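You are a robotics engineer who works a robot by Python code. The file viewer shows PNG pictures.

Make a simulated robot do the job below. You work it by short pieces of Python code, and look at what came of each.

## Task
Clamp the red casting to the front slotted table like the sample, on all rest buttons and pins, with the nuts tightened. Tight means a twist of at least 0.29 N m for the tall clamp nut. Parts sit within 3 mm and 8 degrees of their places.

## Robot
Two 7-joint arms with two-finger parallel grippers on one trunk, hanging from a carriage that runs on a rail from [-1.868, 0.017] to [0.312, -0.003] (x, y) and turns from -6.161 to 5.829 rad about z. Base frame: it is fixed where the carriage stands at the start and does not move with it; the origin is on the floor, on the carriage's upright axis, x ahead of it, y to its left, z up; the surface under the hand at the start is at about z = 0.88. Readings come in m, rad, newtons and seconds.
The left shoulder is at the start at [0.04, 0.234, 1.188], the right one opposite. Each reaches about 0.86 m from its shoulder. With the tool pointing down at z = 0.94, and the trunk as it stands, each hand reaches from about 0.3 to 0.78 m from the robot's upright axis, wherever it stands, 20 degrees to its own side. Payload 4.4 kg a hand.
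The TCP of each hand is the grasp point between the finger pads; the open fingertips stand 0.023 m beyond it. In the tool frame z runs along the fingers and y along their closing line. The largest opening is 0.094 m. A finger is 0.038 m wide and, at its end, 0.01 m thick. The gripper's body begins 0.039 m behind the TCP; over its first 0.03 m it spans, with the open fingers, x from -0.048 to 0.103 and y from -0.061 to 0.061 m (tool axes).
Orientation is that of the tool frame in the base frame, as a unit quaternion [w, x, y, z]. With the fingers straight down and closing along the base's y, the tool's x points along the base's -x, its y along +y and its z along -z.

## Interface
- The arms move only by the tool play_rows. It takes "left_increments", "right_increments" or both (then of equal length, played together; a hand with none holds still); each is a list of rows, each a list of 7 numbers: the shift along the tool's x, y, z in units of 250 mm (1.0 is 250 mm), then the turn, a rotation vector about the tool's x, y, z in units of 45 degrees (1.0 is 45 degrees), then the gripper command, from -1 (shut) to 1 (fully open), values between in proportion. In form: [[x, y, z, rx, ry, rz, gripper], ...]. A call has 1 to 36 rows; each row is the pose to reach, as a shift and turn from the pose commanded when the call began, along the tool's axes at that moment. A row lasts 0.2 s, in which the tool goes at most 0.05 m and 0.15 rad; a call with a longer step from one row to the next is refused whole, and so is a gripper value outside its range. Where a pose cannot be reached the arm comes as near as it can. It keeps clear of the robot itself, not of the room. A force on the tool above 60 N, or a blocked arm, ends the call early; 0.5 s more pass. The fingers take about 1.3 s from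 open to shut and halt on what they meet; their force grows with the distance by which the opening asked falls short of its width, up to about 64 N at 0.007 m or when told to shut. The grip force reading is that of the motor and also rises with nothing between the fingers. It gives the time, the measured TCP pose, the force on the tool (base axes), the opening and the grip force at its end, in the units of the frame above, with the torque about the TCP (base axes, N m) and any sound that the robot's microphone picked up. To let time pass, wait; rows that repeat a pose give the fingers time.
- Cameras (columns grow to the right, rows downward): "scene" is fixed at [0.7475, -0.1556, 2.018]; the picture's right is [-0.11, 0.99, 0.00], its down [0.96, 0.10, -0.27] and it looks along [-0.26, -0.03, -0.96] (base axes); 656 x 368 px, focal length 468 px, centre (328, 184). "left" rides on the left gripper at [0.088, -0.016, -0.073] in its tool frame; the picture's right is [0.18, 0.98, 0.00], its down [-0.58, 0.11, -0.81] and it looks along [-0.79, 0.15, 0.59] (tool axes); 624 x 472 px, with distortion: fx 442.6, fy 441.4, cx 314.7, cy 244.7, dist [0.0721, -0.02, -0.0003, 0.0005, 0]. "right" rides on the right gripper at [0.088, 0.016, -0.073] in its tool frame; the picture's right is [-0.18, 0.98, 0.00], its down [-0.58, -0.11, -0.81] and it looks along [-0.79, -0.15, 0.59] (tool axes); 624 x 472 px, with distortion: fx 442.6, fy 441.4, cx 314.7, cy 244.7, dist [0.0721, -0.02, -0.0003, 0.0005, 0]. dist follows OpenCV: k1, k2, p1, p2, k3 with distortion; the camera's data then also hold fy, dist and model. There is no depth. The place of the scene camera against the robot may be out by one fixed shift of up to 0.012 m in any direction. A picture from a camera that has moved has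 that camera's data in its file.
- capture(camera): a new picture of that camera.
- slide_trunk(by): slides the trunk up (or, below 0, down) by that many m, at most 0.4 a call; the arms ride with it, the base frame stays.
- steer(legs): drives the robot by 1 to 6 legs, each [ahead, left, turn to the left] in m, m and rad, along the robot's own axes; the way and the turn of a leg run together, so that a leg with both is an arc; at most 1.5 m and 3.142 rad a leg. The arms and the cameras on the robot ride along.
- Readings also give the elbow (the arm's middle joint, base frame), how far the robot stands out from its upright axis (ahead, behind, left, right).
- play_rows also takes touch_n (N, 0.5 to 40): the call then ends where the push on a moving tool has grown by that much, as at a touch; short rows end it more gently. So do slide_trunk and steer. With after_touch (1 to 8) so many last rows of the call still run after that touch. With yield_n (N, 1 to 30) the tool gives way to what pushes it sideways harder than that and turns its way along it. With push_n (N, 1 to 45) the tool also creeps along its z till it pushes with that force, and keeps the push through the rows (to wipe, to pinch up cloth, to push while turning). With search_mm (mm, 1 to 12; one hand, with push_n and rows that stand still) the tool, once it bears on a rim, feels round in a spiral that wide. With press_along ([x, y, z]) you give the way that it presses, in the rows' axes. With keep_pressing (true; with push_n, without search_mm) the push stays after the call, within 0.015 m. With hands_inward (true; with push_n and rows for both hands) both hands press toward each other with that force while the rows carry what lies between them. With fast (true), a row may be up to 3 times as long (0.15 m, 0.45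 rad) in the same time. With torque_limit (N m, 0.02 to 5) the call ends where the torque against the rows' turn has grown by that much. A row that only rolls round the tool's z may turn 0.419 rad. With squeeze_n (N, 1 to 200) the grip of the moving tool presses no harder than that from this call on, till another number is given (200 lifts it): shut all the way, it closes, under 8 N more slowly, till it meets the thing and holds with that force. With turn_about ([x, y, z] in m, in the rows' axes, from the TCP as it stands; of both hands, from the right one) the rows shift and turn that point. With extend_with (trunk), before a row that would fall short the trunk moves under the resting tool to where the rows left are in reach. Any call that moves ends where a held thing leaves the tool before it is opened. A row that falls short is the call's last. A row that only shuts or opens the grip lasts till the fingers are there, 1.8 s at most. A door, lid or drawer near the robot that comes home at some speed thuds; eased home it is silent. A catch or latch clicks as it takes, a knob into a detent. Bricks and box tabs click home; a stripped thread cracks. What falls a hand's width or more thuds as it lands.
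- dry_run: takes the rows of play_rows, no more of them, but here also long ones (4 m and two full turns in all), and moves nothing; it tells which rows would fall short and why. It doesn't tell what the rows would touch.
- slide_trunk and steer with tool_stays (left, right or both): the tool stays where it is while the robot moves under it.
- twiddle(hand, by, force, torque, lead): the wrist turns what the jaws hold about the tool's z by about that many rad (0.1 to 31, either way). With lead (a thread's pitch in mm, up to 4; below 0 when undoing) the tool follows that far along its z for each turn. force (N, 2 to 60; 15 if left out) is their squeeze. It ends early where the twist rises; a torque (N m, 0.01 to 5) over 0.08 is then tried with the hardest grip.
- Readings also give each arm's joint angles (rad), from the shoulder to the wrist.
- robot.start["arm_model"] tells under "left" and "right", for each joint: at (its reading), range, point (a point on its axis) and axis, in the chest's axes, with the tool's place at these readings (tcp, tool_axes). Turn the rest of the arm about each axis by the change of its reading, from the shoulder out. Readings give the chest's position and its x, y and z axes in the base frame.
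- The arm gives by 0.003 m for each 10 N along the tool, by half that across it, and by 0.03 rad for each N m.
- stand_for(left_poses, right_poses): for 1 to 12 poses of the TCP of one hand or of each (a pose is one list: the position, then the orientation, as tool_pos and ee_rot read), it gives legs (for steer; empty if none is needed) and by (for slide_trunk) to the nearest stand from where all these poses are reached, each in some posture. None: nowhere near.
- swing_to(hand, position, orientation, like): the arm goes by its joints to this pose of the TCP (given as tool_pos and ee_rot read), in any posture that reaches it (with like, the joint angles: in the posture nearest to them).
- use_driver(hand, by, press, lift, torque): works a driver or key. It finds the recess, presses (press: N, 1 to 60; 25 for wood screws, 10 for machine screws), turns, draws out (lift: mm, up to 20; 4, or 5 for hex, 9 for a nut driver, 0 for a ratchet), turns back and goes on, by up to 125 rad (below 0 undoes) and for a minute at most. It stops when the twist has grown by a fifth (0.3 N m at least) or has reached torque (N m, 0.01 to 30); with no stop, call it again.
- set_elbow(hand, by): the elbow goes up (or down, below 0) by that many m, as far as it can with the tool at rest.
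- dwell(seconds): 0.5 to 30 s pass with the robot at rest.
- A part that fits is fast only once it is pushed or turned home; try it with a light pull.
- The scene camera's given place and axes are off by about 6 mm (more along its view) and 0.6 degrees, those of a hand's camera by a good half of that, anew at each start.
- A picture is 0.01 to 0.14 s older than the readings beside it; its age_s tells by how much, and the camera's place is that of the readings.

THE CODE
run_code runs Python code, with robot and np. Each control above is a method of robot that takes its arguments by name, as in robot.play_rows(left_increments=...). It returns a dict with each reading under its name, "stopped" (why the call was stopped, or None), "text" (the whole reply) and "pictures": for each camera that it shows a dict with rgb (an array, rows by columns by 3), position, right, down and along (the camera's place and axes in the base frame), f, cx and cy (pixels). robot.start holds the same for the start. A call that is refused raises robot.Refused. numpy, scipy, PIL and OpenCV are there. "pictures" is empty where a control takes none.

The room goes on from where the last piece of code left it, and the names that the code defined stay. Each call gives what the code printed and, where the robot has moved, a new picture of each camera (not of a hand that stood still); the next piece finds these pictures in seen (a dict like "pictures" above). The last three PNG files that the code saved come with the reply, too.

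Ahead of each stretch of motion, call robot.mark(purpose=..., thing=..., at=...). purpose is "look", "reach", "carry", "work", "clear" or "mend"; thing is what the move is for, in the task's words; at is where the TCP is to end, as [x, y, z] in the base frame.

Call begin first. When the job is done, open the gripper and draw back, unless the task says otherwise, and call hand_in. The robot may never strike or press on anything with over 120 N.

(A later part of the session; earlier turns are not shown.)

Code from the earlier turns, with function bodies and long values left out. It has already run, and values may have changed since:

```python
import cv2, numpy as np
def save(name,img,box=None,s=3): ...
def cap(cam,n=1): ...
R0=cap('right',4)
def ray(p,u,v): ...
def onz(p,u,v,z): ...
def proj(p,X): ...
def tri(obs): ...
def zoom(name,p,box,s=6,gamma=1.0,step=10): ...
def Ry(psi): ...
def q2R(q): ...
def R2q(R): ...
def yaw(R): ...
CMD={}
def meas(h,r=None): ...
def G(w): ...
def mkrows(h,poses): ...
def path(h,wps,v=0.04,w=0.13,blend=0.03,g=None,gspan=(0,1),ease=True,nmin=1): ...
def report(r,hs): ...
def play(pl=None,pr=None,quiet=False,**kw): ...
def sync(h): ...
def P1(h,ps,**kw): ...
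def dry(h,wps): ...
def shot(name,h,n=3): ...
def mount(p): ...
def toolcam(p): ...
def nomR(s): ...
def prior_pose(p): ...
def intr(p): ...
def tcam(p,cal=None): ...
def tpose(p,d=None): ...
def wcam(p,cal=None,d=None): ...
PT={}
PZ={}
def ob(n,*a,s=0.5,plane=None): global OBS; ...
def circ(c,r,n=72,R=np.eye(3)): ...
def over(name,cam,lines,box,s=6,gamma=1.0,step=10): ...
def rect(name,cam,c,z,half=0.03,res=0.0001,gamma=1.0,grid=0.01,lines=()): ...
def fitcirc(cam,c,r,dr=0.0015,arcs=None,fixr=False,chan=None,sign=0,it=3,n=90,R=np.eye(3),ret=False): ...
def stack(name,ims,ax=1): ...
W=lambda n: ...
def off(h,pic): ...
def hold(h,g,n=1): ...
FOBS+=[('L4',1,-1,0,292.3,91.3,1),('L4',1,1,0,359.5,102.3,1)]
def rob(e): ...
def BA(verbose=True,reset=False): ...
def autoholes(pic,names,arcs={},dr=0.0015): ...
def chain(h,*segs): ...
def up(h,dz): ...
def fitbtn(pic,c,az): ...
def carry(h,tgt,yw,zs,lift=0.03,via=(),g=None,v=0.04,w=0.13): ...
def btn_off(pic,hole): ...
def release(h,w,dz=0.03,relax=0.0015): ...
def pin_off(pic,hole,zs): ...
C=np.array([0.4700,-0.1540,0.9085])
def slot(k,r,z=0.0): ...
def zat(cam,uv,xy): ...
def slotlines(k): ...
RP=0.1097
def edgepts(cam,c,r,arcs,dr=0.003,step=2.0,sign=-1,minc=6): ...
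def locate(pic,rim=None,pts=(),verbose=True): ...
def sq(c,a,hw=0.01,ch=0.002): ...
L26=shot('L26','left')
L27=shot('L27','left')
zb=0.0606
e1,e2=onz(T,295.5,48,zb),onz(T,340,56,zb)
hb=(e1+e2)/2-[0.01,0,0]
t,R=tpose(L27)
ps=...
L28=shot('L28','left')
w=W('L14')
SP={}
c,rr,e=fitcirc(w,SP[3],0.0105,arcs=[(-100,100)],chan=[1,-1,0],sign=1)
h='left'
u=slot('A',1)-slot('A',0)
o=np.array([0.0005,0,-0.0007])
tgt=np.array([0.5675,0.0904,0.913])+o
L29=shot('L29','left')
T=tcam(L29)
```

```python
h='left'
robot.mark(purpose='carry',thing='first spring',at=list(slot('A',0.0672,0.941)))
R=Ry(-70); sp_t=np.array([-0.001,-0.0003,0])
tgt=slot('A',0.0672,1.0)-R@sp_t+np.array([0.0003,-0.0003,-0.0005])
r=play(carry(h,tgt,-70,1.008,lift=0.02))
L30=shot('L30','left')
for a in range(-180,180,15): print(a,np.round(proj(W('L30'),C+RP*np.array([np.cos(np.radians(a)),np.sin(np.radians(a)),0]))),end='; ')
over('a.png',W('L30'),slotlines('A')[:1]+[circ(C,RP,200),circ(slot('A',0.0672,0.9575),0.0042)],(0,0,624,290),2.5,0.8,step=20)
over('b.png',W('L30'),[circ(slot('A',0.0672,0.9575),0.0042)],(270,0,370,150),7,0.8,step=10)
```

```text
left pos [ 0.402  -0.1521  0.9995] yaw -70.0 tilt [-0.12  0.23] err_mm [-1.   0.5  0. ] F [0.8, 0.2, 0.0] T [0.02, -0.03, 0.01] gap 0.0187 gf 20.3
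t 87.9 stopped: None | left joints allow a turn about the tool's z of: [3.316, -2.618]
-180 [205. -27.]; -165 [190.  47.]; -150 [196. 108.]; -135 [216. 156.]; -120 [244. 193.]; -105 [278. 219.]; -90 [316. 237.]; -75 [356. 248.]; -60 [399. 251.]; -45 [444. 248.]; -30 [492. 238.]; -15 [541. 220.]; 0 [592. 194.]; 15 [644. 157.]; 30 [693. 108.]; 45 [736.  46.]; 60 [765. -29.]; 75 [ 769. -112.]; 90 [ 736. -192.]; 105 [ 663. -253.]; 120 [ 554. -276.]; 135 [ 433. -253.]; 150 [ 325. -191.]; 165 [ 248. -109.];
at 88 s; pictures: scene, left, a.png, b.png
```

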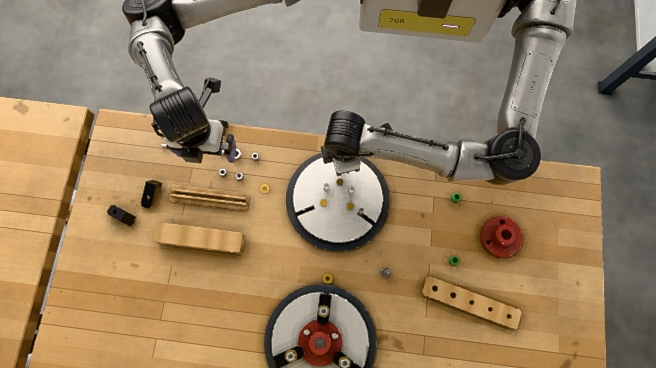

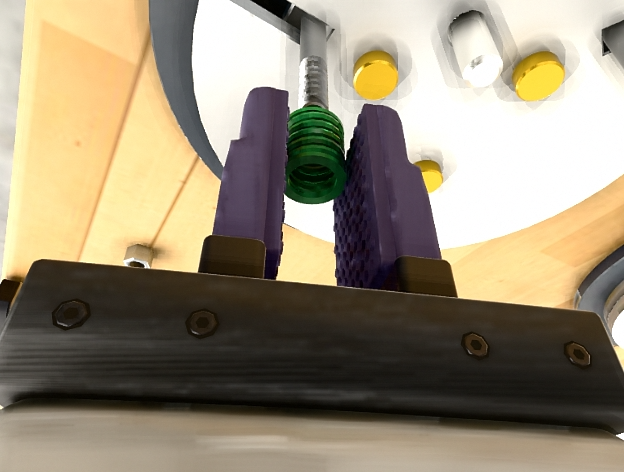

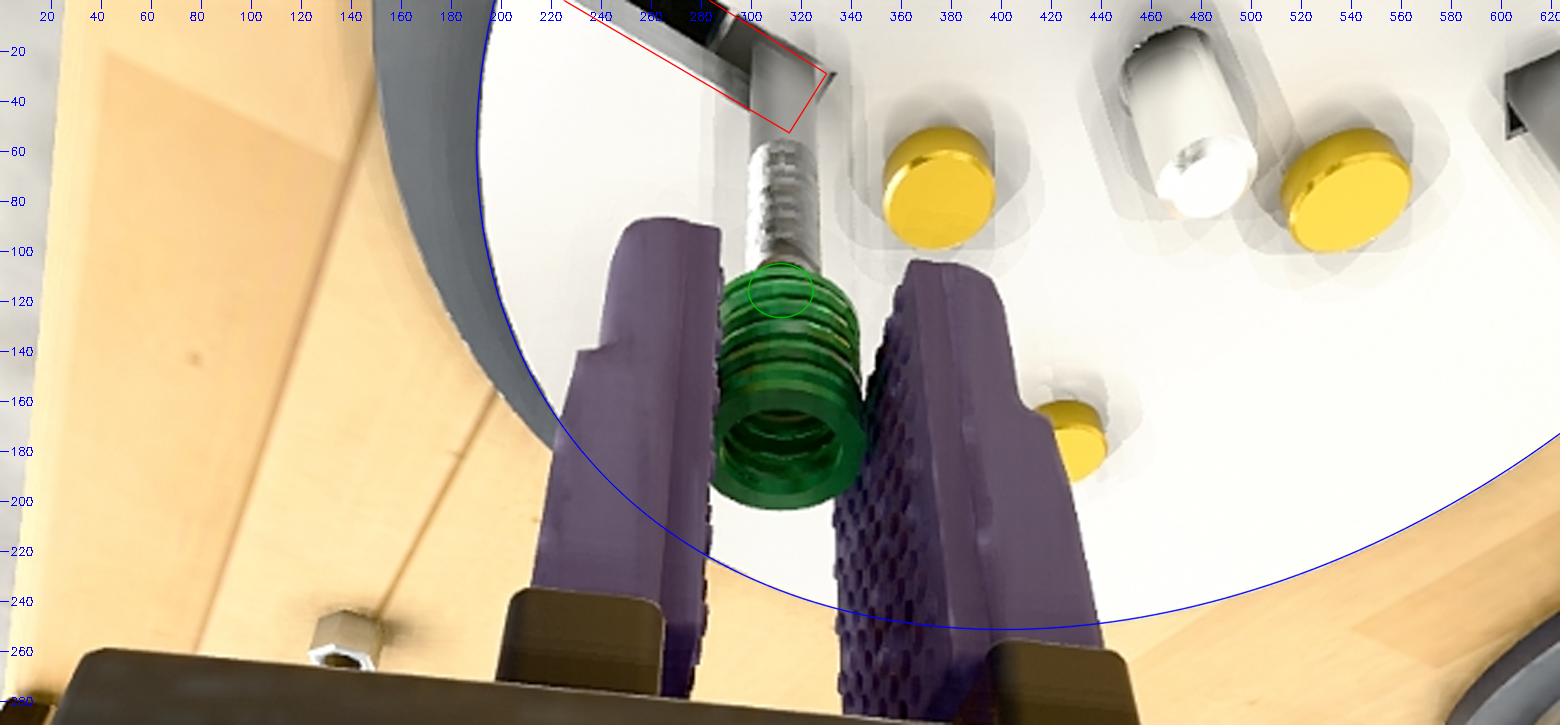

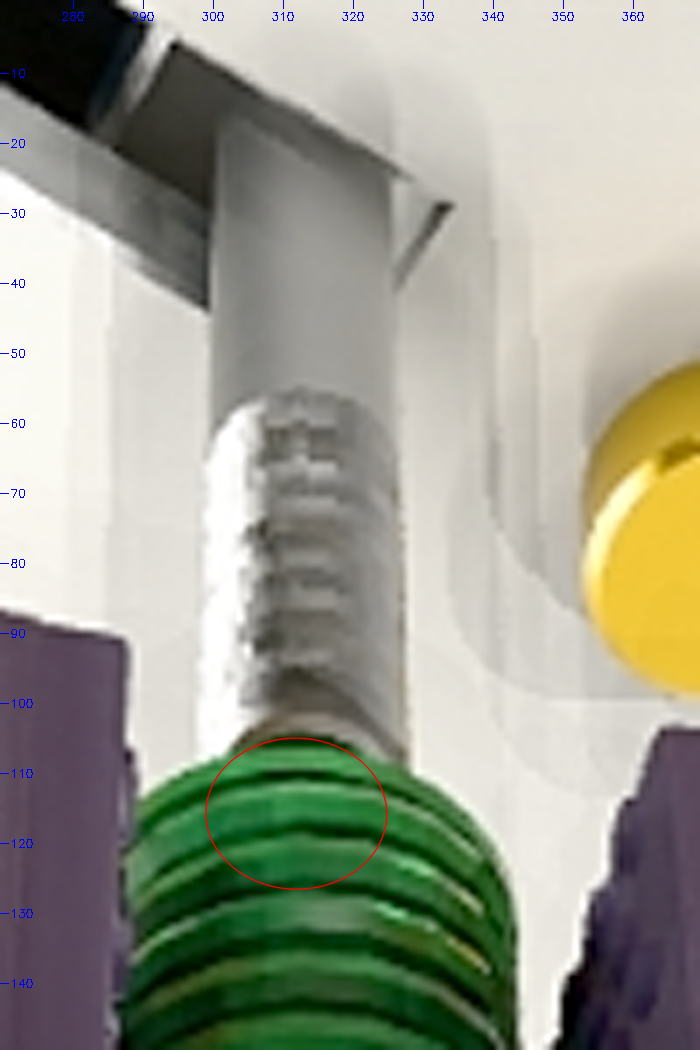

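```python
h='left'
locate('L30',[(-172,-135),(-46,0)])
w=W('L30'); bt=fitcirc(w,slot('A',0.0672,0.9575),0.0042,arcs=[(90,150)],fixr=True,sign=-1,dr=0.002)[0]
print(bt,slot('A',0.0672),onz(w,313,101.5+10.8,0.9575))
bt=(onz(w,313,101.5+10.8,0.9575)+slot('A',0.0672,0.9575))/2
t,R=tpose(L30); tg=bt-R@sp_t+off(h,'L30'); print(tg-CMD[h]['p'])
o=off(h,'L30')[2]
ps=chain(h,lambda:path(h,[(np.r_[tg[:2],0.994+o],None),(np.r_[tg[:2],0.9385+o],None)],v=0.005,ease=False,blend=0))
r=play(ps,touch_n=4)
L31=shot('L31','left')
```

```text
L30 d [-0.5 -0.1  0.1  0.2  0.3 -0. ] n 42 rim rms mm 0.15 pts [] tcp [ 0.402  -0.1519  0.9991]
[ 0.4028 -0.1537  0.9575] [ 0.4028 -0.1534  0.    ] [ 0.4019 -0.1521  0.9575]
[ 0.0003  0.0002 -0.0416]
left pos [ 0.4036 -0.152   0.9418] yaw -70.0 tilt [-0.03  0.16] err_mm [0.2 0.4 2.9] F [-0.7, 0.5, 0.7] T [-0.06, 0.0, -0.02] gap 0.0187 gf 20.3
t 91.3 stopped: stopped in row 13 (left hand): the force on the tool changed by as much as was asked; the commanded pose now lies on the row's line, as far along as the tool got | left joints allow a turn about the tool's z of: [3.316, -2.618] / stopped in row 13 (left hand): the force on the tool changed by as much as was asked; the commanded pose now lies on the row's line, as far along as the tool got
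at 91 s; pictures: scene, left
```

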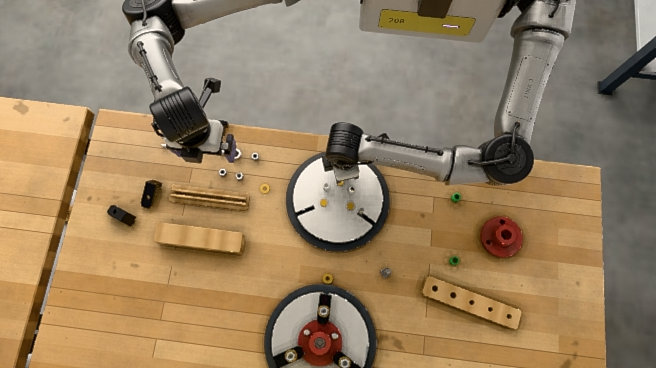

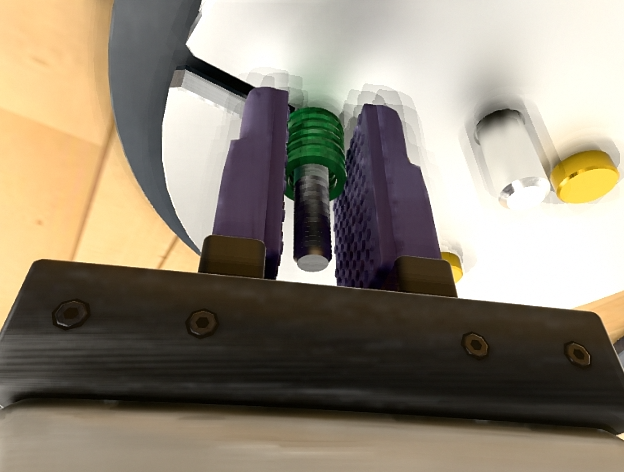

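```python
h='left'
s3=fitcirc(W('L29'),[0.590,0.141,0.901],0.007,chan=[0,1,0],sign=1,dr=0.002); print(s3)
robot.mark(purpose='clear',thing='first spring',at=list(slot('A',0.0675,0.99)))
P1(h,chain(h,lambda:hold(h,G(0.032)),lambda:path(h,[(up(h,0.05),None)],v=0.025,ease=False)),quiet=True)
robot.mark(purpose='reach',thing='second spring',at=[0.590,0.141,0.913])
o=np.array([0.0007,-0.0003,-0.0003])
tgt=np.r_[s3[0][:2],0.913]+o
r=play(chain(h,lambda:path(h,[((0.415,-0.13,1.003),-70),(np.r_[tgt[:2]-[0.005,0.01],0.995],-70),(tgt+[0,0,0.035],-70)],g=G(0.034),blend=0.04),lambda:path(h,[(tgt,None)],v=0.015),lambda:hold(h,-1)),squeeze_n=25)
L32=shot('L32','left')
T=tcam(L32); zs=tpose(L32)[0][2]-0.9012
c=fitcirc(T,[0,0,0.0115],0.007,chan=[0,1,0],sign=1,arcs=[(-80,80),(130,230)]); print(zs,c)
assert 0.017<r['left_finger_gap']<0.021
sp_t=np.r_[c[0][:2],0]
robot.mark(purpose='carry',thing='second spring',at=list(slot('B',0.0672,0.941)))
tgt=slot('B',0.0672,1.002)-Ry(-70)@sp_t+np.array([0.0003,-0.0003,-0.0005])
r=play(carry(h,tgt,-70,1.008,lift=0.02))
L33=shot('L33','left')
for a in range(-180,180,15): print(a,np.round(proj(W('L33'),C+RP*np.array([np.cos(np.radians(a)),np.sin(np.radians(a)),0]))),end='; ')
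over('b.png',W('L33'),[circ(slot('B',0.0672,0.9575),0.0042),circ(C,RP,200)],(250,0,400,220),5,0.8,step=10)
```

```text
(array([0.5894, 0.1413, 0.901 ]), np.float64(0.0068831463460461125), np.float64(2.505686768892318e-05))
left pos [0.5899 0.1414 0.9126] yaw -69.8 tilt [-0.13 -0.19] err_mm [-0.2  0.4 -0.1] F [-0.4, 0.2, 0.5] T [-0.01, -0.01, 0.03] gap 0.0185 gf 21.5
t 97.6 stopped: None | left joints allow a turn about the tool's z of: [2.618, -3.316]
0.011741250546970283 (array([-0.001 , -0.0001,  0.0115]), np.float64(0.006973257477631784), np.float64(4.24422753841228e-05))
left pos [ 0.5026 -0.0948  1.0015] yaw -69.7 tilt [0. 0.] err_mm [-1.6  0.6  0. ] F [-0.1, -1.0, 0.3] T [-0.01, -0.02, 0.0] gap 0.0185 gf 21.6
t 100.2 stopped: None | left joints allow a turn about the tool's z of: [3.142, -2.967]
-180 [-145.  -46.]; -165 [-118.   31.]; -150 [-75.  96.]; -135 [-25. 146.]; -120 [ 27. 185.]; -105 [ 79. 213.]; -90 [129. 232.]; -75 [176. 242.]; -60 [222. 246.]; -45 [265. 243.]; -30 [306. 233.]; -15 [344. 216.]; 0 [378. 190.]; 15 [406. 154.]; 30 [426. 107.]; 45 [433.  46.]; 60 [420. -28.]; 75 [ 379. -112.]; 90 [ 304. -196.]; 105 [ 198. -262.]; 120 [  76. -289.]; 135 [ -35. -269.]; 150 [-112. -211.]; 165 [-147. -130.];
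at 100 s; pictures: scene, left, b.png
```

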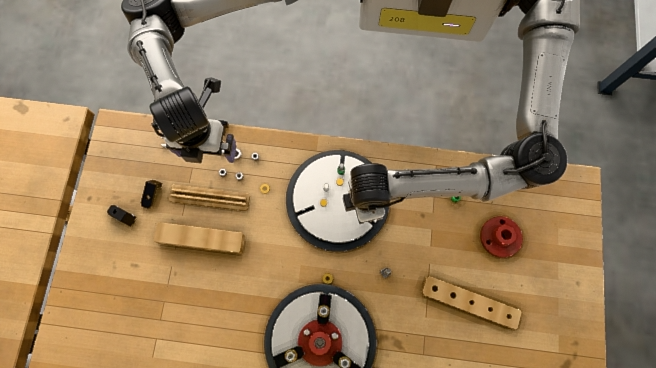

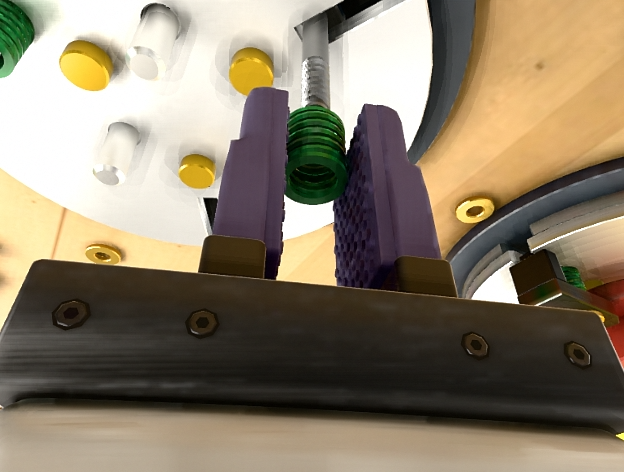

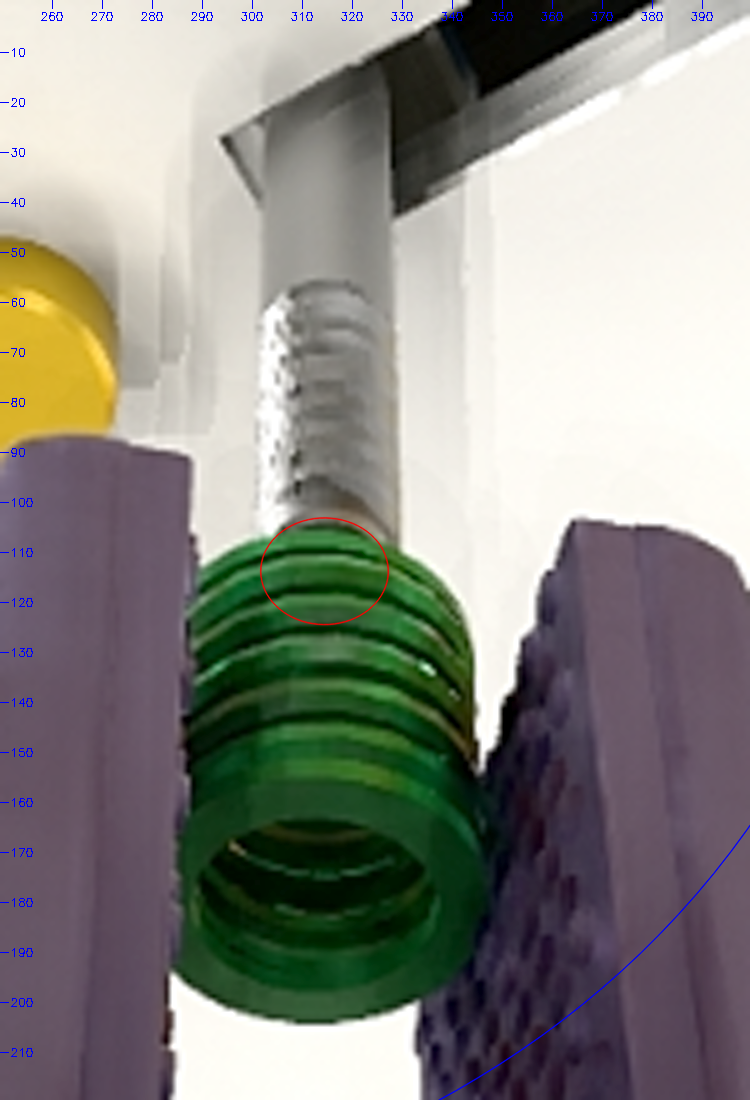

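```python
h='left'
locate('L33',[(-122,-72),(18,54)])
w=W('L33'); bt=onz(w,315.3,101.3+10.8,0.9575); print(bt,slot('B',0.0672))
bt=(bt+slot('B',0.0672,0.9575))/2
t,R=tpose(L33); tg=bt-R@sp_t+off(h,'L33'); print(tg-CMD[h]['p'])
o=off(h,'L33')[2]
ps=chain(h,lambda:path(h,[(np.r_[tg[:2],0.995+o],None),(np.r_[tg[:2],0.9385+o],None)],v=0.005,ease=False,blend=0))
r=play(ps,touch_n=4)
stack('a.png',[zoom(None,R0,(70,110,200,300),5),zoom(None,R0,(465,45,610,250),5)])
dry('right',[((0.6375,-0.03,1.02),35),((0.6375,-0.02,0.94),35),(slot('C',0.128,0.955),29.45),(slot('C',0.066,0.955),29.45),((0.5,-0.63,1.0),0),((0.57,-0.69,0.92),0)])
```

```text
L33 d [ 0.4  0.4 -0.2  0.5 -0.   0. ] n 40 rim rms mm 0.14 pts [] tcp [ 0.503  -0.0937  1.0009]
[ 0.5043 -0.0948  0.9575] [ 0.5042 -0.0961  0.    ]
[ 0.001  -0.0007 -0.0434]
left pos [ 0.5038 -0.0949  0.9409] yaw -69.8 tilt [ 0.03 -0.16] err_mm [-1.3  1.2  1.8] F [-0.8, 0.1, 0.4] T [0.04, 0.01, 0.01] gap 0.0185 gf 21.3
t 103.6 stopped: stopped in row 13 (left hand): the force on the tool changed by as much as was asked; the commanded pose now lies on the row's line, as far along as the tool got | left joints allow a turn about the tool's z of: [3.142, -3.142] / stopped in row 13 (left hand): the force on the tool changed by as much as was asked; the commanded pose now lies on the row's line, as far along as the tool got
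right hand would fall short: row 1, 2, 3, 6 (row 1: the arm would meet the other arm; short by 0.174 m and 0.244 rad; the last pose is in reach with the trunk moved by -0.05 m; with extend_with the robot looks for a place from which the rows are in reach)
at 104 s; pictures: scene, left, a.png
```

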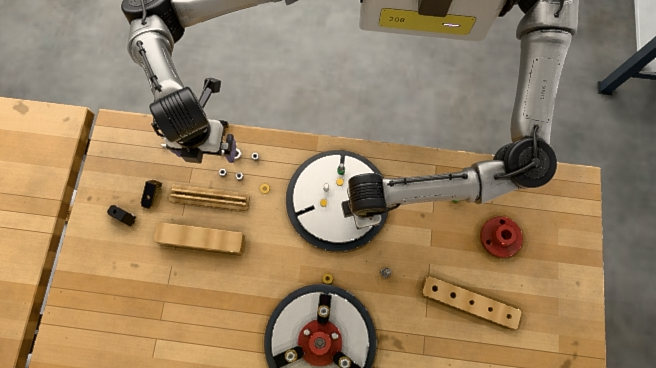

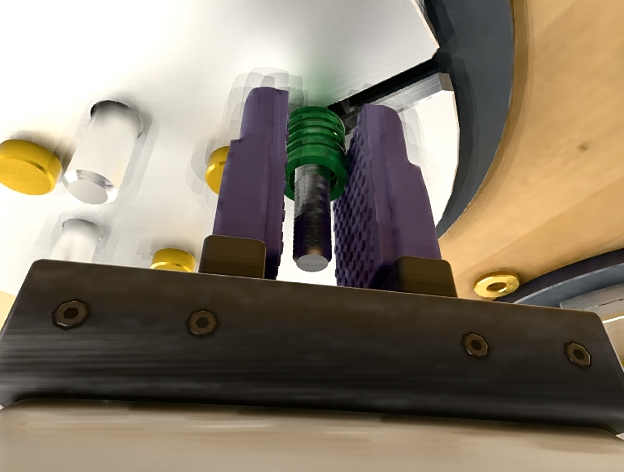

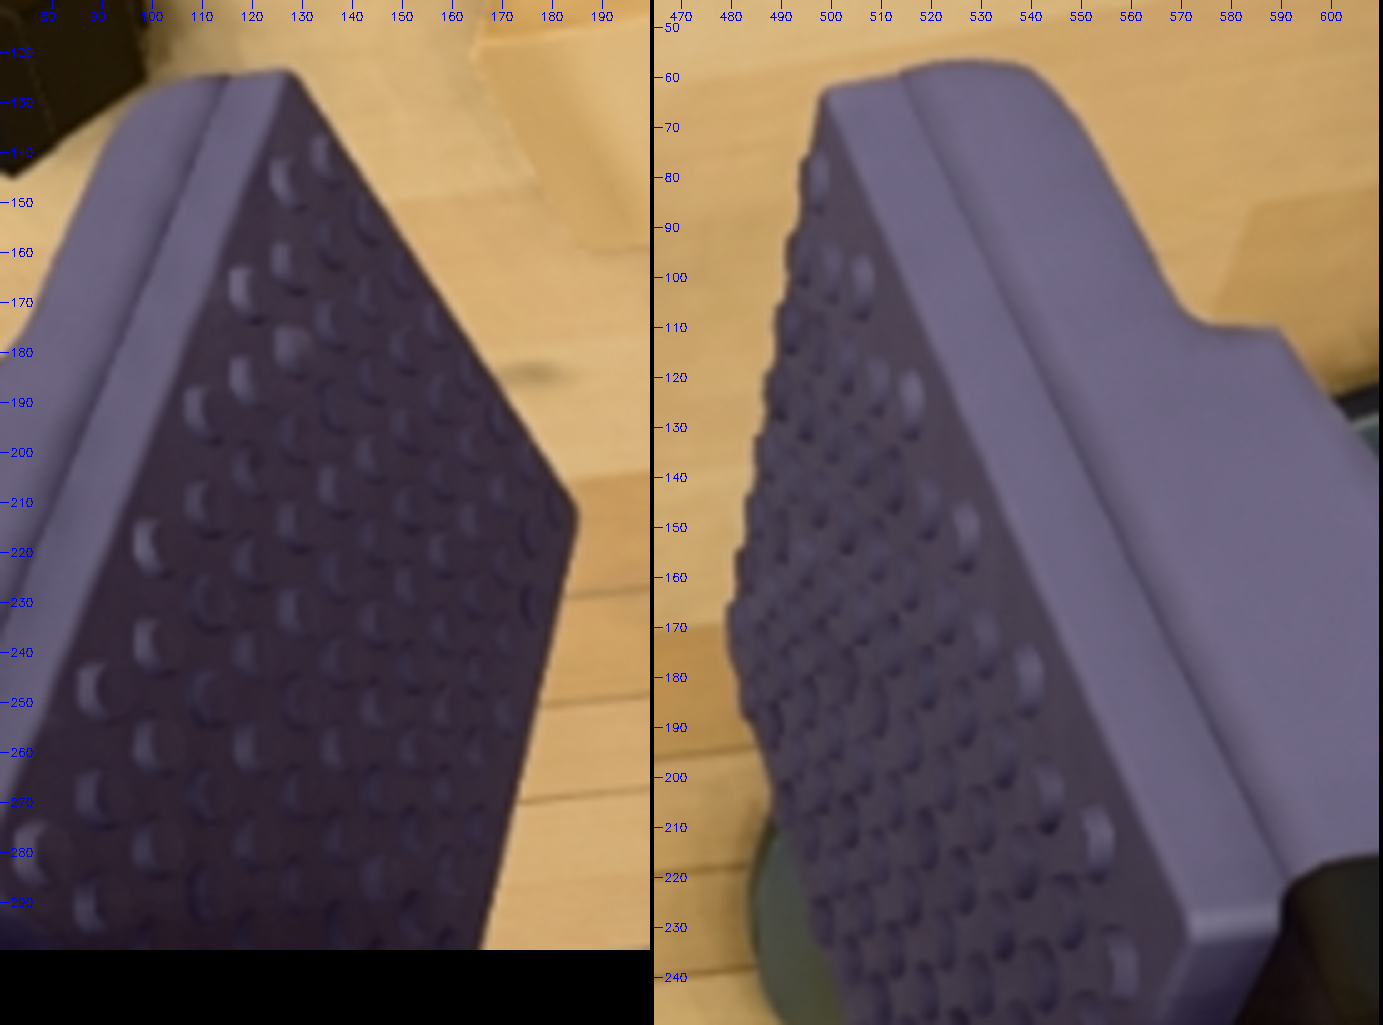

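```python
FOBS+=[('R0',1,-1,0,128,123,1),('R0',1,1,0,498.3,62,1),('R0',-1,-1,0,185.7,212,1),('R0',-1,1,0,481,175.5,2)]
h='left'
robot.mark(purpose='clear',thing='second spring',at=list(slot('B',0.0675,0.99)))
P1(h,chain(h,lambda:hold(h,G(0.032)),lambda:path(h,[(up(h,0.05),None)],v=0.025,ease=False)),quiet=True)
pl=path('left',[((0.50,-0.08,1.003),-70),((0.434,0.135,0.995),-70),((0.4328,0.1385,0.975),-70)],g=G(0.034),blend=0.04)
pr=path('right',[((0.62,-0.06,1.03),33),((0.635,-0.0215,0.984),35)],g=G(0.030),blend=0.05)
pl2=pl+[pl[-1]]*(len(pr)-len(pl))
print(len(pl),len(pr))
d=robot.dry_run(left_increments=mkrows('left',pl2),right_increments=mkrows('right',pr)); print(d['text'])
```

```text
8 14
every row is in reach
at 105 s; pictures: scene, left
```

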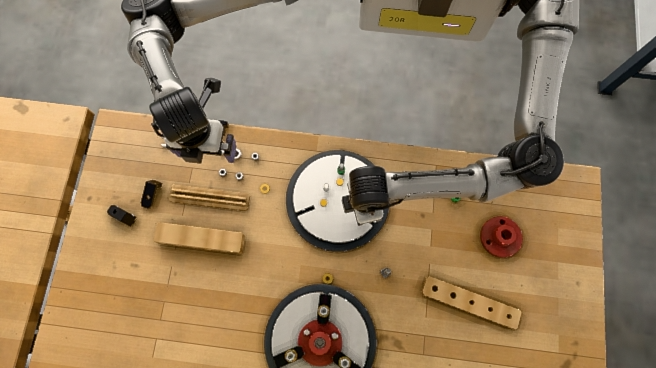

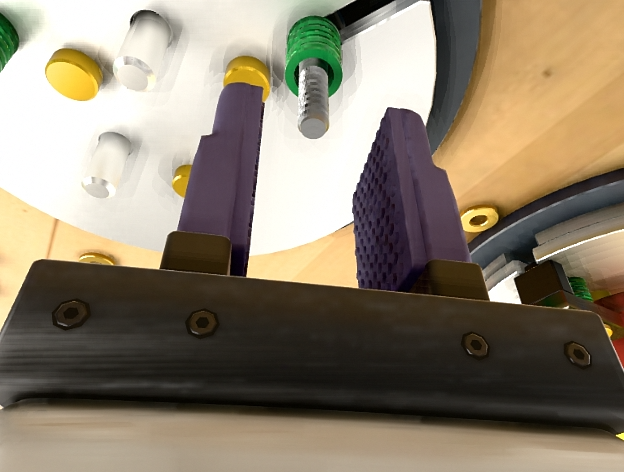

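```python
robot.mark(purpose='reach',thing='third T-bolt (right hand), third spring (left hand)',at=[0.6375,-0.02,0.941])
r=play(pl,pr)
R1=shot('R1','right'); L34=shot('L34','left'); S3=shot('S3','scene',6)
print({k:proj(W('R1'),PT[k]) for k in('sp2','sp3','jC','rh','jA','jB')})
zoom('a.png',R1,(0,0,624,290),2.5,step=20)
zoom('b.png',S3,(95,100,290,270),6,0.8)
```

```text
left pos [0.4344 0.1392 0.9764] yaw -70.4 tilt [-0.03  0.16] err_mm [1.6 0.7 1.4] F [0.3, 0.1, 0.6] T [0.01, -0.02, 0.0] gap 0.0337 gf 0.0
right pos [ 0.6356 -0.0206  0.9824] yaw 34.9 tilt [-0.22 -0.07] err_mm [ 0.6  0.9 -1.6] F [-0.9, 0.1, 0.7] T [-0.01, 0.0, 0.06] gap 0.0304 gf 0.0
t 108.5 stopped: None | left joints allow a turn about the tool's z of: [3.142, -2.967] / right joints allow a turn about the tool's z of: [2.793, -3.316]
{'sp2': array([411.7372,  70.4637]), 'sp3': array([ 206.6144, -110.4306]), 'jC': array([407.1974, 224.7292]), 'rh': array([510.3948, 180.5535]), 'jA': array([371.3884, 259.9019]), 'jB': array([344.4663, 286.1395])}
at 108 s; pictures: scene, right, left, a.png, b.png
```

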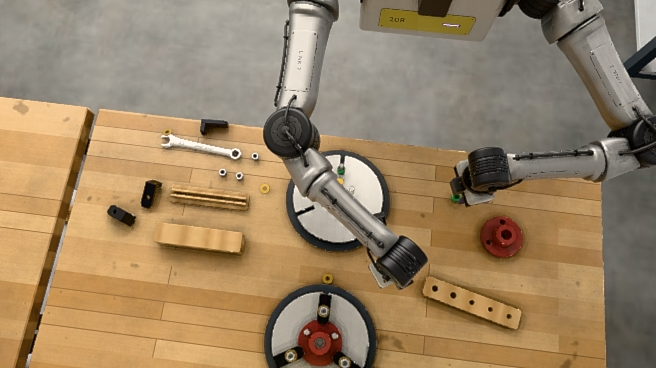

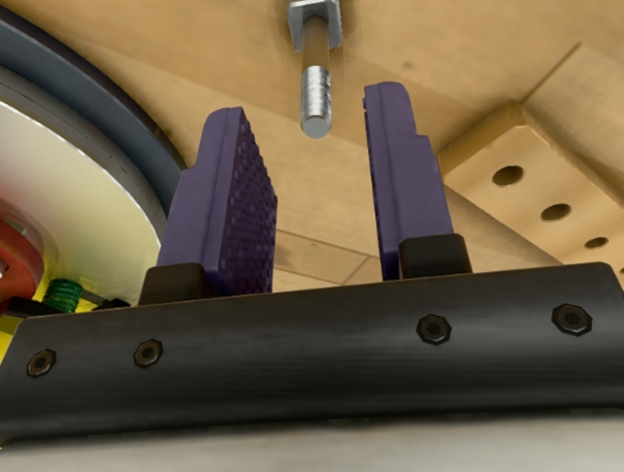

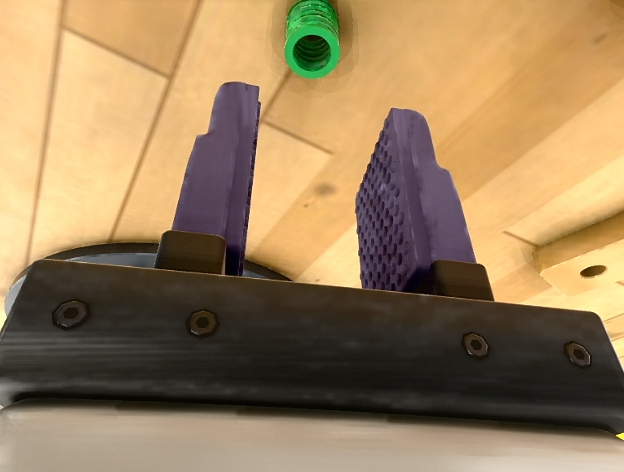

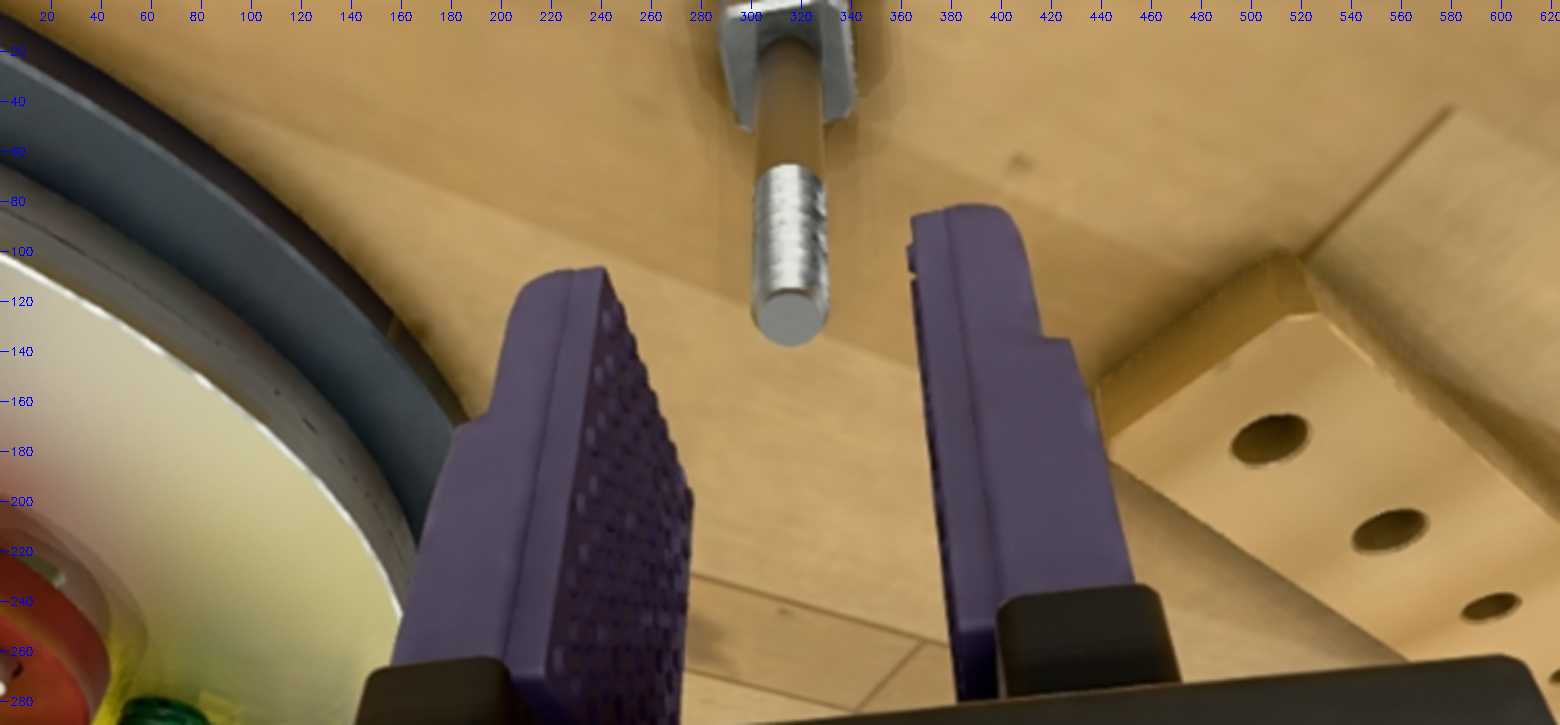

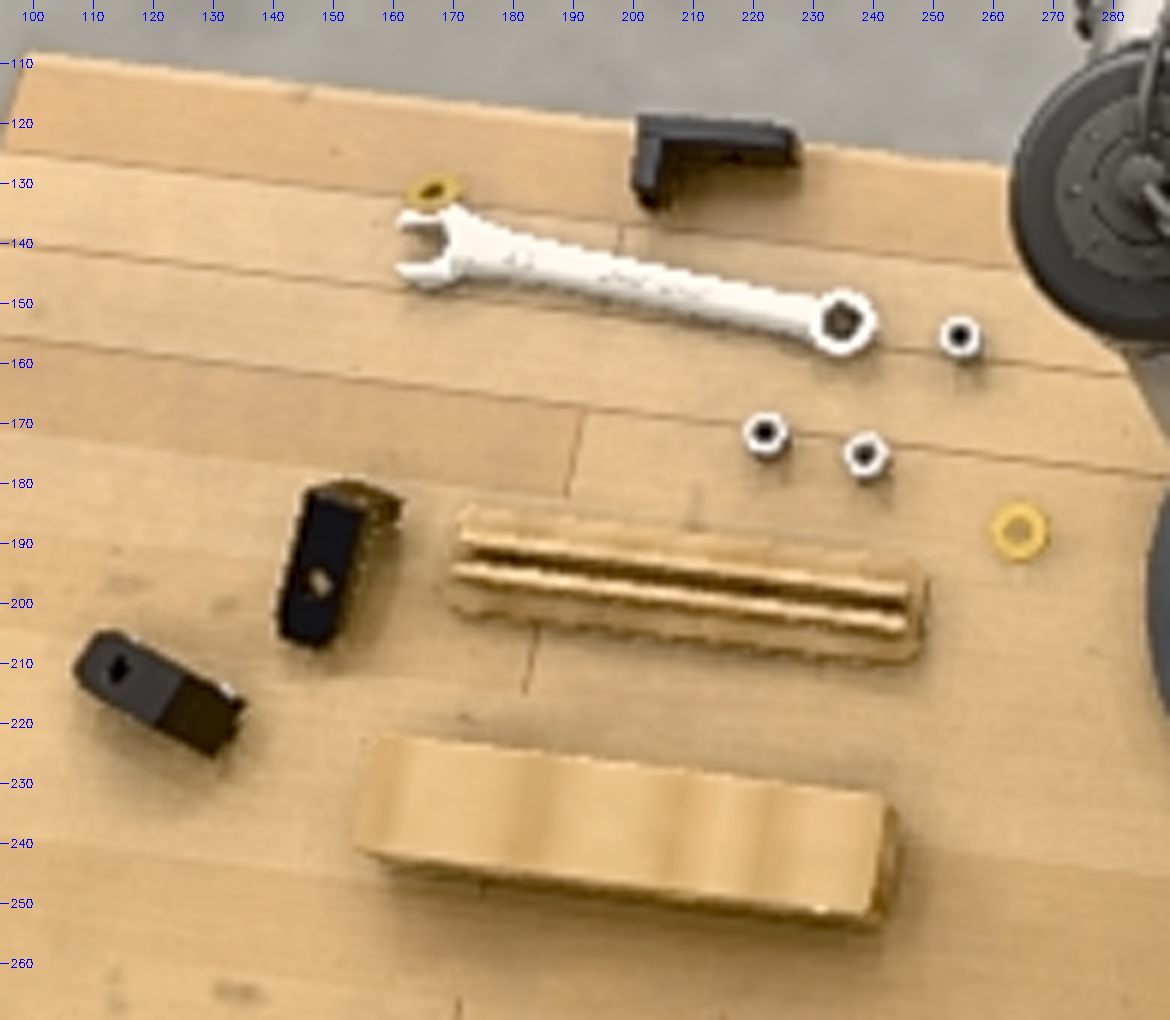

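```python
FOBS+=[('R1',1,-1,0,241,106.2,1),('R1',1,1,0,363.7,86,1),('R1',-1,-1,0,277,199,2.5)]
ob('sp2',('R1',407.5,64),s=0.8); ob('rh',('R1',507.7,175)); ob('jA',('R1',369.7,256.3),s=0.8); ob('jB',('R1',342.5,284),s=1)
ob('bolt1top',('R1',315.6,127.2))
BA()
print(PT['bolt1top'])
w=W('R1'); print(onz(w,315.6,127.2,0.9478))
rect('a.png',w,(0.6375,-0.0199),0.8875,0.02,0.00006,lines=[sq([0.6375,-0.0199,0.8875],35)])
```

```text
left [ 1.  -0.  -4.8  0.1 -2.   0.7] sd [0.3 0.3 0.4 1.6 1.8 1.6]
right [-1.3  0.  -2.5 -1.5  0.9  0.5] sd [0.4 0.5 0.5 3.3 3.  2.4]
scene [-1.4  6.1  6.7  3.8 -0.2  5.5] sd [6.3 6.2 2.8 5.3 5.5 2.7]
pad [ 0.0008 -0.023 ] {'plate': (0.9085, 0.0005), 'table': (0.8805, 0.0006)}
L0 rms 0.30 d [-0.2  0.1 -0.3  0.   0.3 -0.1] []
L1 rms 0.22 d [ 0.4 -0.1  0.7  0.2 -0.1 -0.5] []
L2 rms 0.27 d [-0.4 -0.1 -0.3  0.3  0.2  0.2] []
S1 rms 0.36 d [0. 0. 0. 0. 0. 0.] [('pinB', [1.3, -0.4])]
L4 rms 0.17 d [ 0.5 -0.2 -0.2  0.1 -0.1 -0.5] []
L3 rms 0.06 d [ 0.5  0.2 -0.   0.  -0.   0.1] []
L5 rms 0.70 d [ 0.4 -0.2  0.2  1.1 -0.5 -0.4] [('w1', [0.0, -2.9])]
L6 rms 0.12 d [-0.  -0.4 -0.5 -0.5  0.5  0.1] []
L7 rms 0.28 d [-0.2  0.1 -0.1 -0.5  0.2  0.6] []
L9 rms 0.16 d [ 0.2  0.3  0.3  0.1 -0.  -0.1] []
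L10 rms 0.77 d [-1.1  0.   0.3 -0.5 -0.2  0. ] [('w1', [0.1, 1.7])]
L13 rms 0.19 d [0.4 0.6 0.6 0.  0.1 0.3] []
L14 rms 0.24 d [-0.5 -0.9 -0.2 -0.3  0.2 -0.4] []
L16 rms 0.38 d [ 0.   0.2 -0.5  0.1  0.3  0.3] []
L17 rms 0.05 d [ 0.5  0.2  0.   0.1 -0.1  0.1] []
L19 rms 0.46 d [-0.5 -0.5  0.1 -0.3 -0.3  0.1] [('w1', [0.1, 1.2])]
L20 rms 0.29 d [ 0.2 -0.1 -0.1 -0.1  0.1  0.2] []
R1 rms 0.38 d [-0.1  0.6 -0.1  0.1  0.3 -0.1] []
finger res [[-0.4, 0.4], [0.2, -0.3], [-0.3, 1.7], [1.5, -2.6], [0.5, -0.3], [-0.0, -0.4], [-1.2, 4.3], [-0.2, -0.1], [0.3, -0.3], [-0.6, -0.2], [-0.0, 0.1], [0.9, 1.0], [-1.8, 0.0], [-0.0, -0.5], [-0.0, -0.3], [0.5, 2.7]]
[ 0.6358 -0.0197  0.9479]
[ 0.6359 -0.0197  0.9478]
at 108 s; pictures: a.png
```

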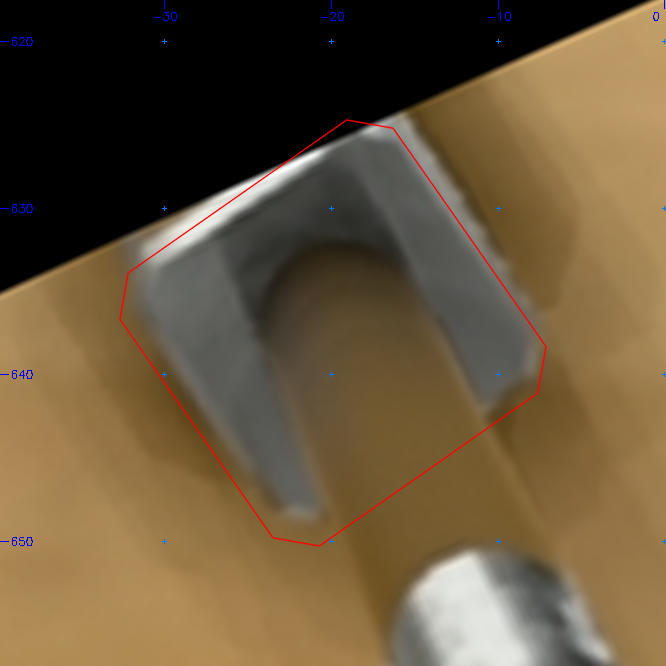

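```python
h='right'
robot.mark(purpose='reach',thing='third T-bolt',at=[0.636,-0.02,0.941])
tgt=np.array([0.6362,-0.0197,0.9405])+off(h,'R1')
r=P1(h,chain(h,lambda:path(h,[(tgt+[0,0,0.025],33.2),(tgt,33.2)],v=0.018,g=G(0.020),blend=0.01),lambda:hold(h,-1)),squeeze_n=55)
R2=shot('R2','right')
assert 0.007<r['right_finger_gap']<0.0105
robot.mark(purpose='carry',thing='third T-bolt',at=list(slot('C',0.0675,0.952)))
tgt=slot('C',0.128,0.957)+off(h,'R1')
r=P1(h,carry(h,tgt,29.45,0.985,lift=0.02,via=[((0.61,-0.17,0.985),31)]))
R3=shot('R3','right')
for a in range(-180,180,15): print(a,np.round(proj(W('R3'),C+RP*np.array([np.cos(np.radians(a)),np.sin(np.radians(a)),0]))),end='; ')
over('a.png',W('R3'),slotlines('C')+[circ(C,RP,200),circ(C-[0,0,.018],RP,200)],(200,0,624,290),3.5,0.8,step=20)
zoom('b.png',R2,(250,20,380,260),5,0.8)
```

```text
right pos [ 0.636  -0.0203  0.9398] yaw 33.5 tilt [-0.33 -0.1 ] err_mm [ 0.3  0.8 -2.1] F [0.6, 0.4, -0.6] T [0.04, -0.01, -0.02] gap 0.0089 gf 49.4
t 110.9 stopped: None | right joints allow a turn about the tool's z of: [2.793, -3.316]
right pos [ 0.5331 -0.2667  0.9593] yaw 29.5 tilt [ 0.03 -0.11] err_mm [0.7 0.1 0.9] F [0.0, -0.1, 0.0] T [-0.04, -0.01, 0.0] gap 0.0088 gf 49.4
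t 113.5 stopped: None | right joints allow a turn about the tool's z of: [2.618, -3.316]
-180 [-12761.  10170.]; -165 [-12637.  12455.]; -150 [-4037.  5416.]; -135 [259. 332.]; -120 [ 697. -530.]; -105 [ 534. -356.]; -90 [ 424. -148.]; -75 [380.  -5.]; -60 [374.  90.]; -45 [391. 154.]; -30 [421. 197.]; -15 [461. 226.]; 0 [509. 243.]; 15 [566. 250.]; 30 [631. 248.]; 45 [707. 236.]; 60 [796. 212.]; 75 [899. 175.]; 90 [1014.  120.]; 105 [1119.   48.]; 120 [1127.  -14.]; 135 [738.  74.]; 150 [-938.  870.]; 165 [-5644.  3912.];
at 114 s; pictures: scene, right, a.png, b.png
```

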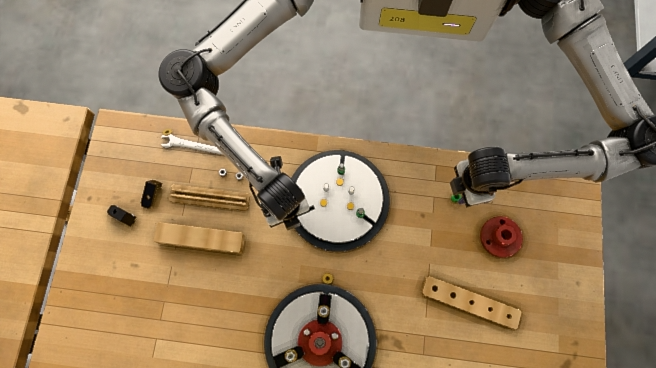

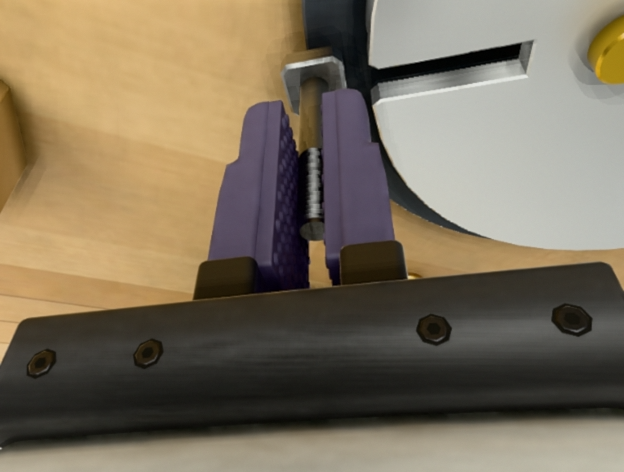

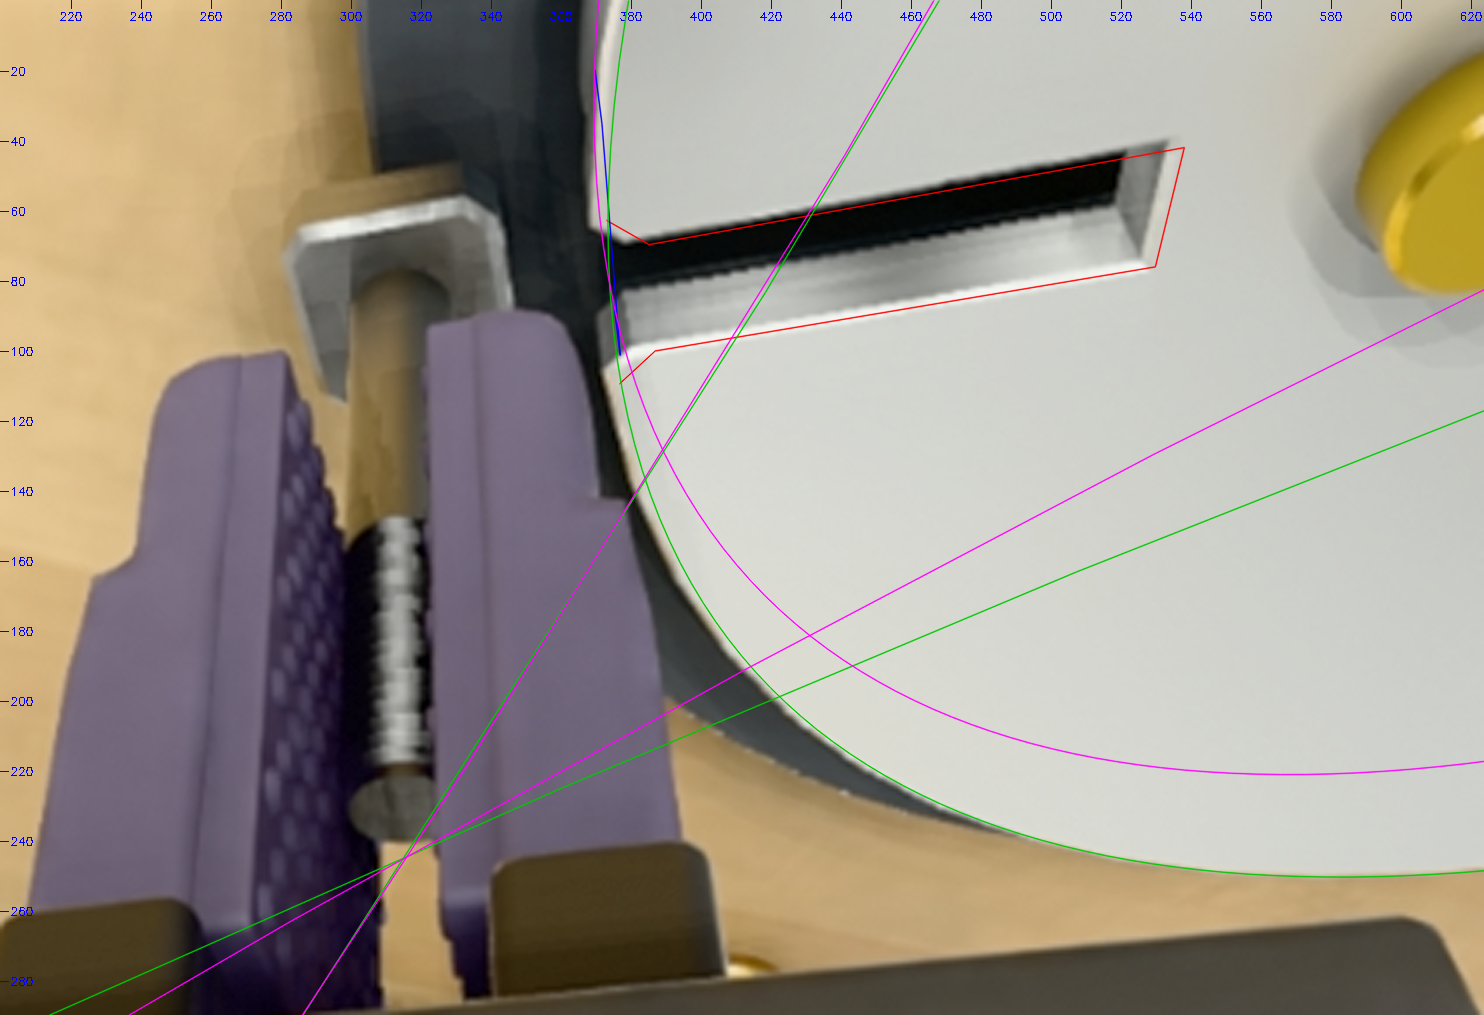

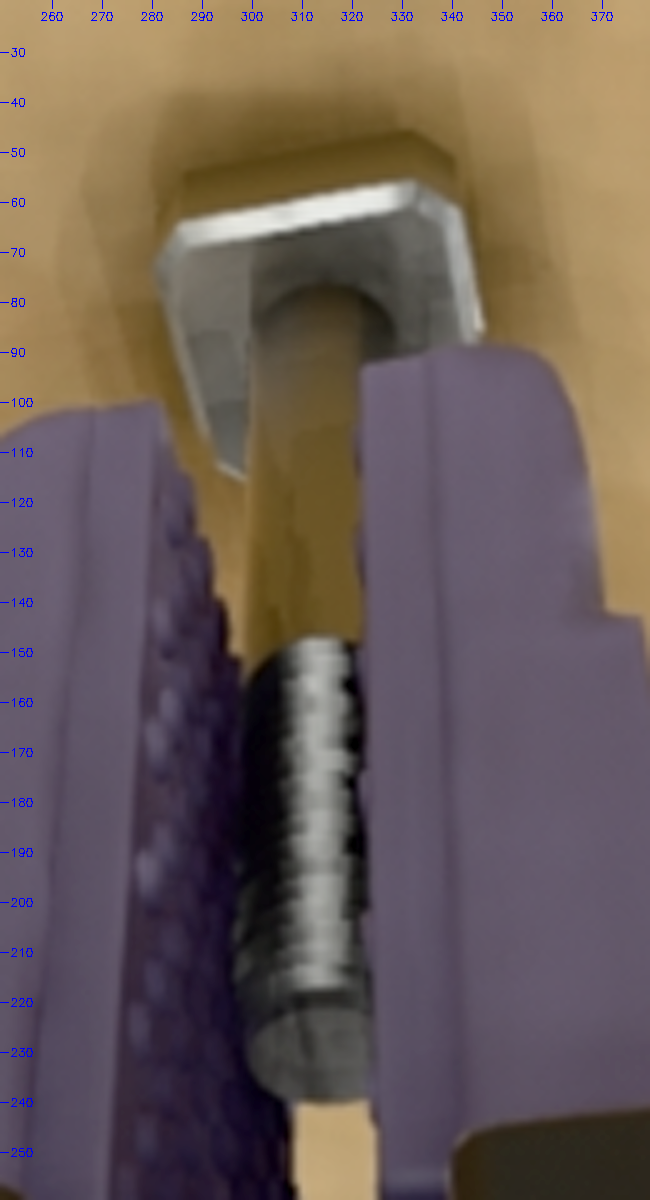

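```python
h='right'
FOBS+=[('R2',1,-1,0,281.5,99.7,1),('R2',1,1,0,322,92.3,1)]
locate('R3',[(-73,-66),(-38,26)],[('sC1',537,38.7,1.5),('sC2',529,77,1.5)])
T=tcam(R3)
e1,e2=onz(T,286,54,0.0597),onz(T,331.7,45.5,0.0597); print(e1,e2,np.degrees(np.arctan2(*(e2-e1)[:2])))
f1,f2=onz(T,285,64.3,0.0537),onz(T,332.5,55.5,0.0537); print(f1,f2,np.degrees(np.arctan2(*(f2-f1)[:2])))
print(onz(T,314,230.7,-0.0073),tpose(R2)[0][2]-0.8806)
hb=(e1+e2)/2-[0.0101,0,0]; t,R=tpose(R3); o=off(h,'R3')-R@np.r_[hb[:2],0]; print(hb,o)
over('a.png',W('R3'),slotlines('C')[:1],(340,0,624,150),5,0.8,step=20)
ps=path(h,[(slot('C',0.1235,0.9511)+o,29.45),(slot('C',0.119,0.9511)+o,None),(slot('C',0.0655,0.9511)+o,None)],v=0.005,ease=False,blend=0)
r=P1(h,ps,touch_n=6)
R4=shot('R4','right')
print('r',np.linalg.norm((tpose(R4)[0]-C)[:2]))
over('b.png',W('R4'),slotlines('C')[:1],(0,0,624,290),2.5,0.8,step=20)
```

```text
R3 d [ 0.1  1.4 -0.3  0.5 -0.2 -0.2] n 36 rim rms mm 0.15 pts [-2.   0.6 -1.8 -2. ] tcp [ 0.533  -0.2651  0.9578]
[ 0.0098 -0.0075  0.0597] [0.0099 0.0074 0.0597] 0.32979150704236887
[ 0.01   -0.0076  0.0537] [0.0101 0.0075 0.0537] 0.5130677178083024
[ 0.0013  0.0001 -0.0073] 0.059261227273458505
[-0.0002 -0.0001  0.0597] [-0.0008 -0.0018  0.0006]
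right pos [ 0.502  -0.2133  0.9515] yaw 29.4 tilt [ 0.31 -0.27] err_mm [ 0.6 -0.5 -0.2] F [1.5, -1.7, 3.4] T [-0.1, -0.02, -0.04] gap 0.0088 gf 49.5
t 116.7 stopped: None | right joints allow a turn about the tool's z of: [2.443, -3.491]
r 0.06775093752258034
at 117 s; pictures: scene, right, a.png, b.png
```

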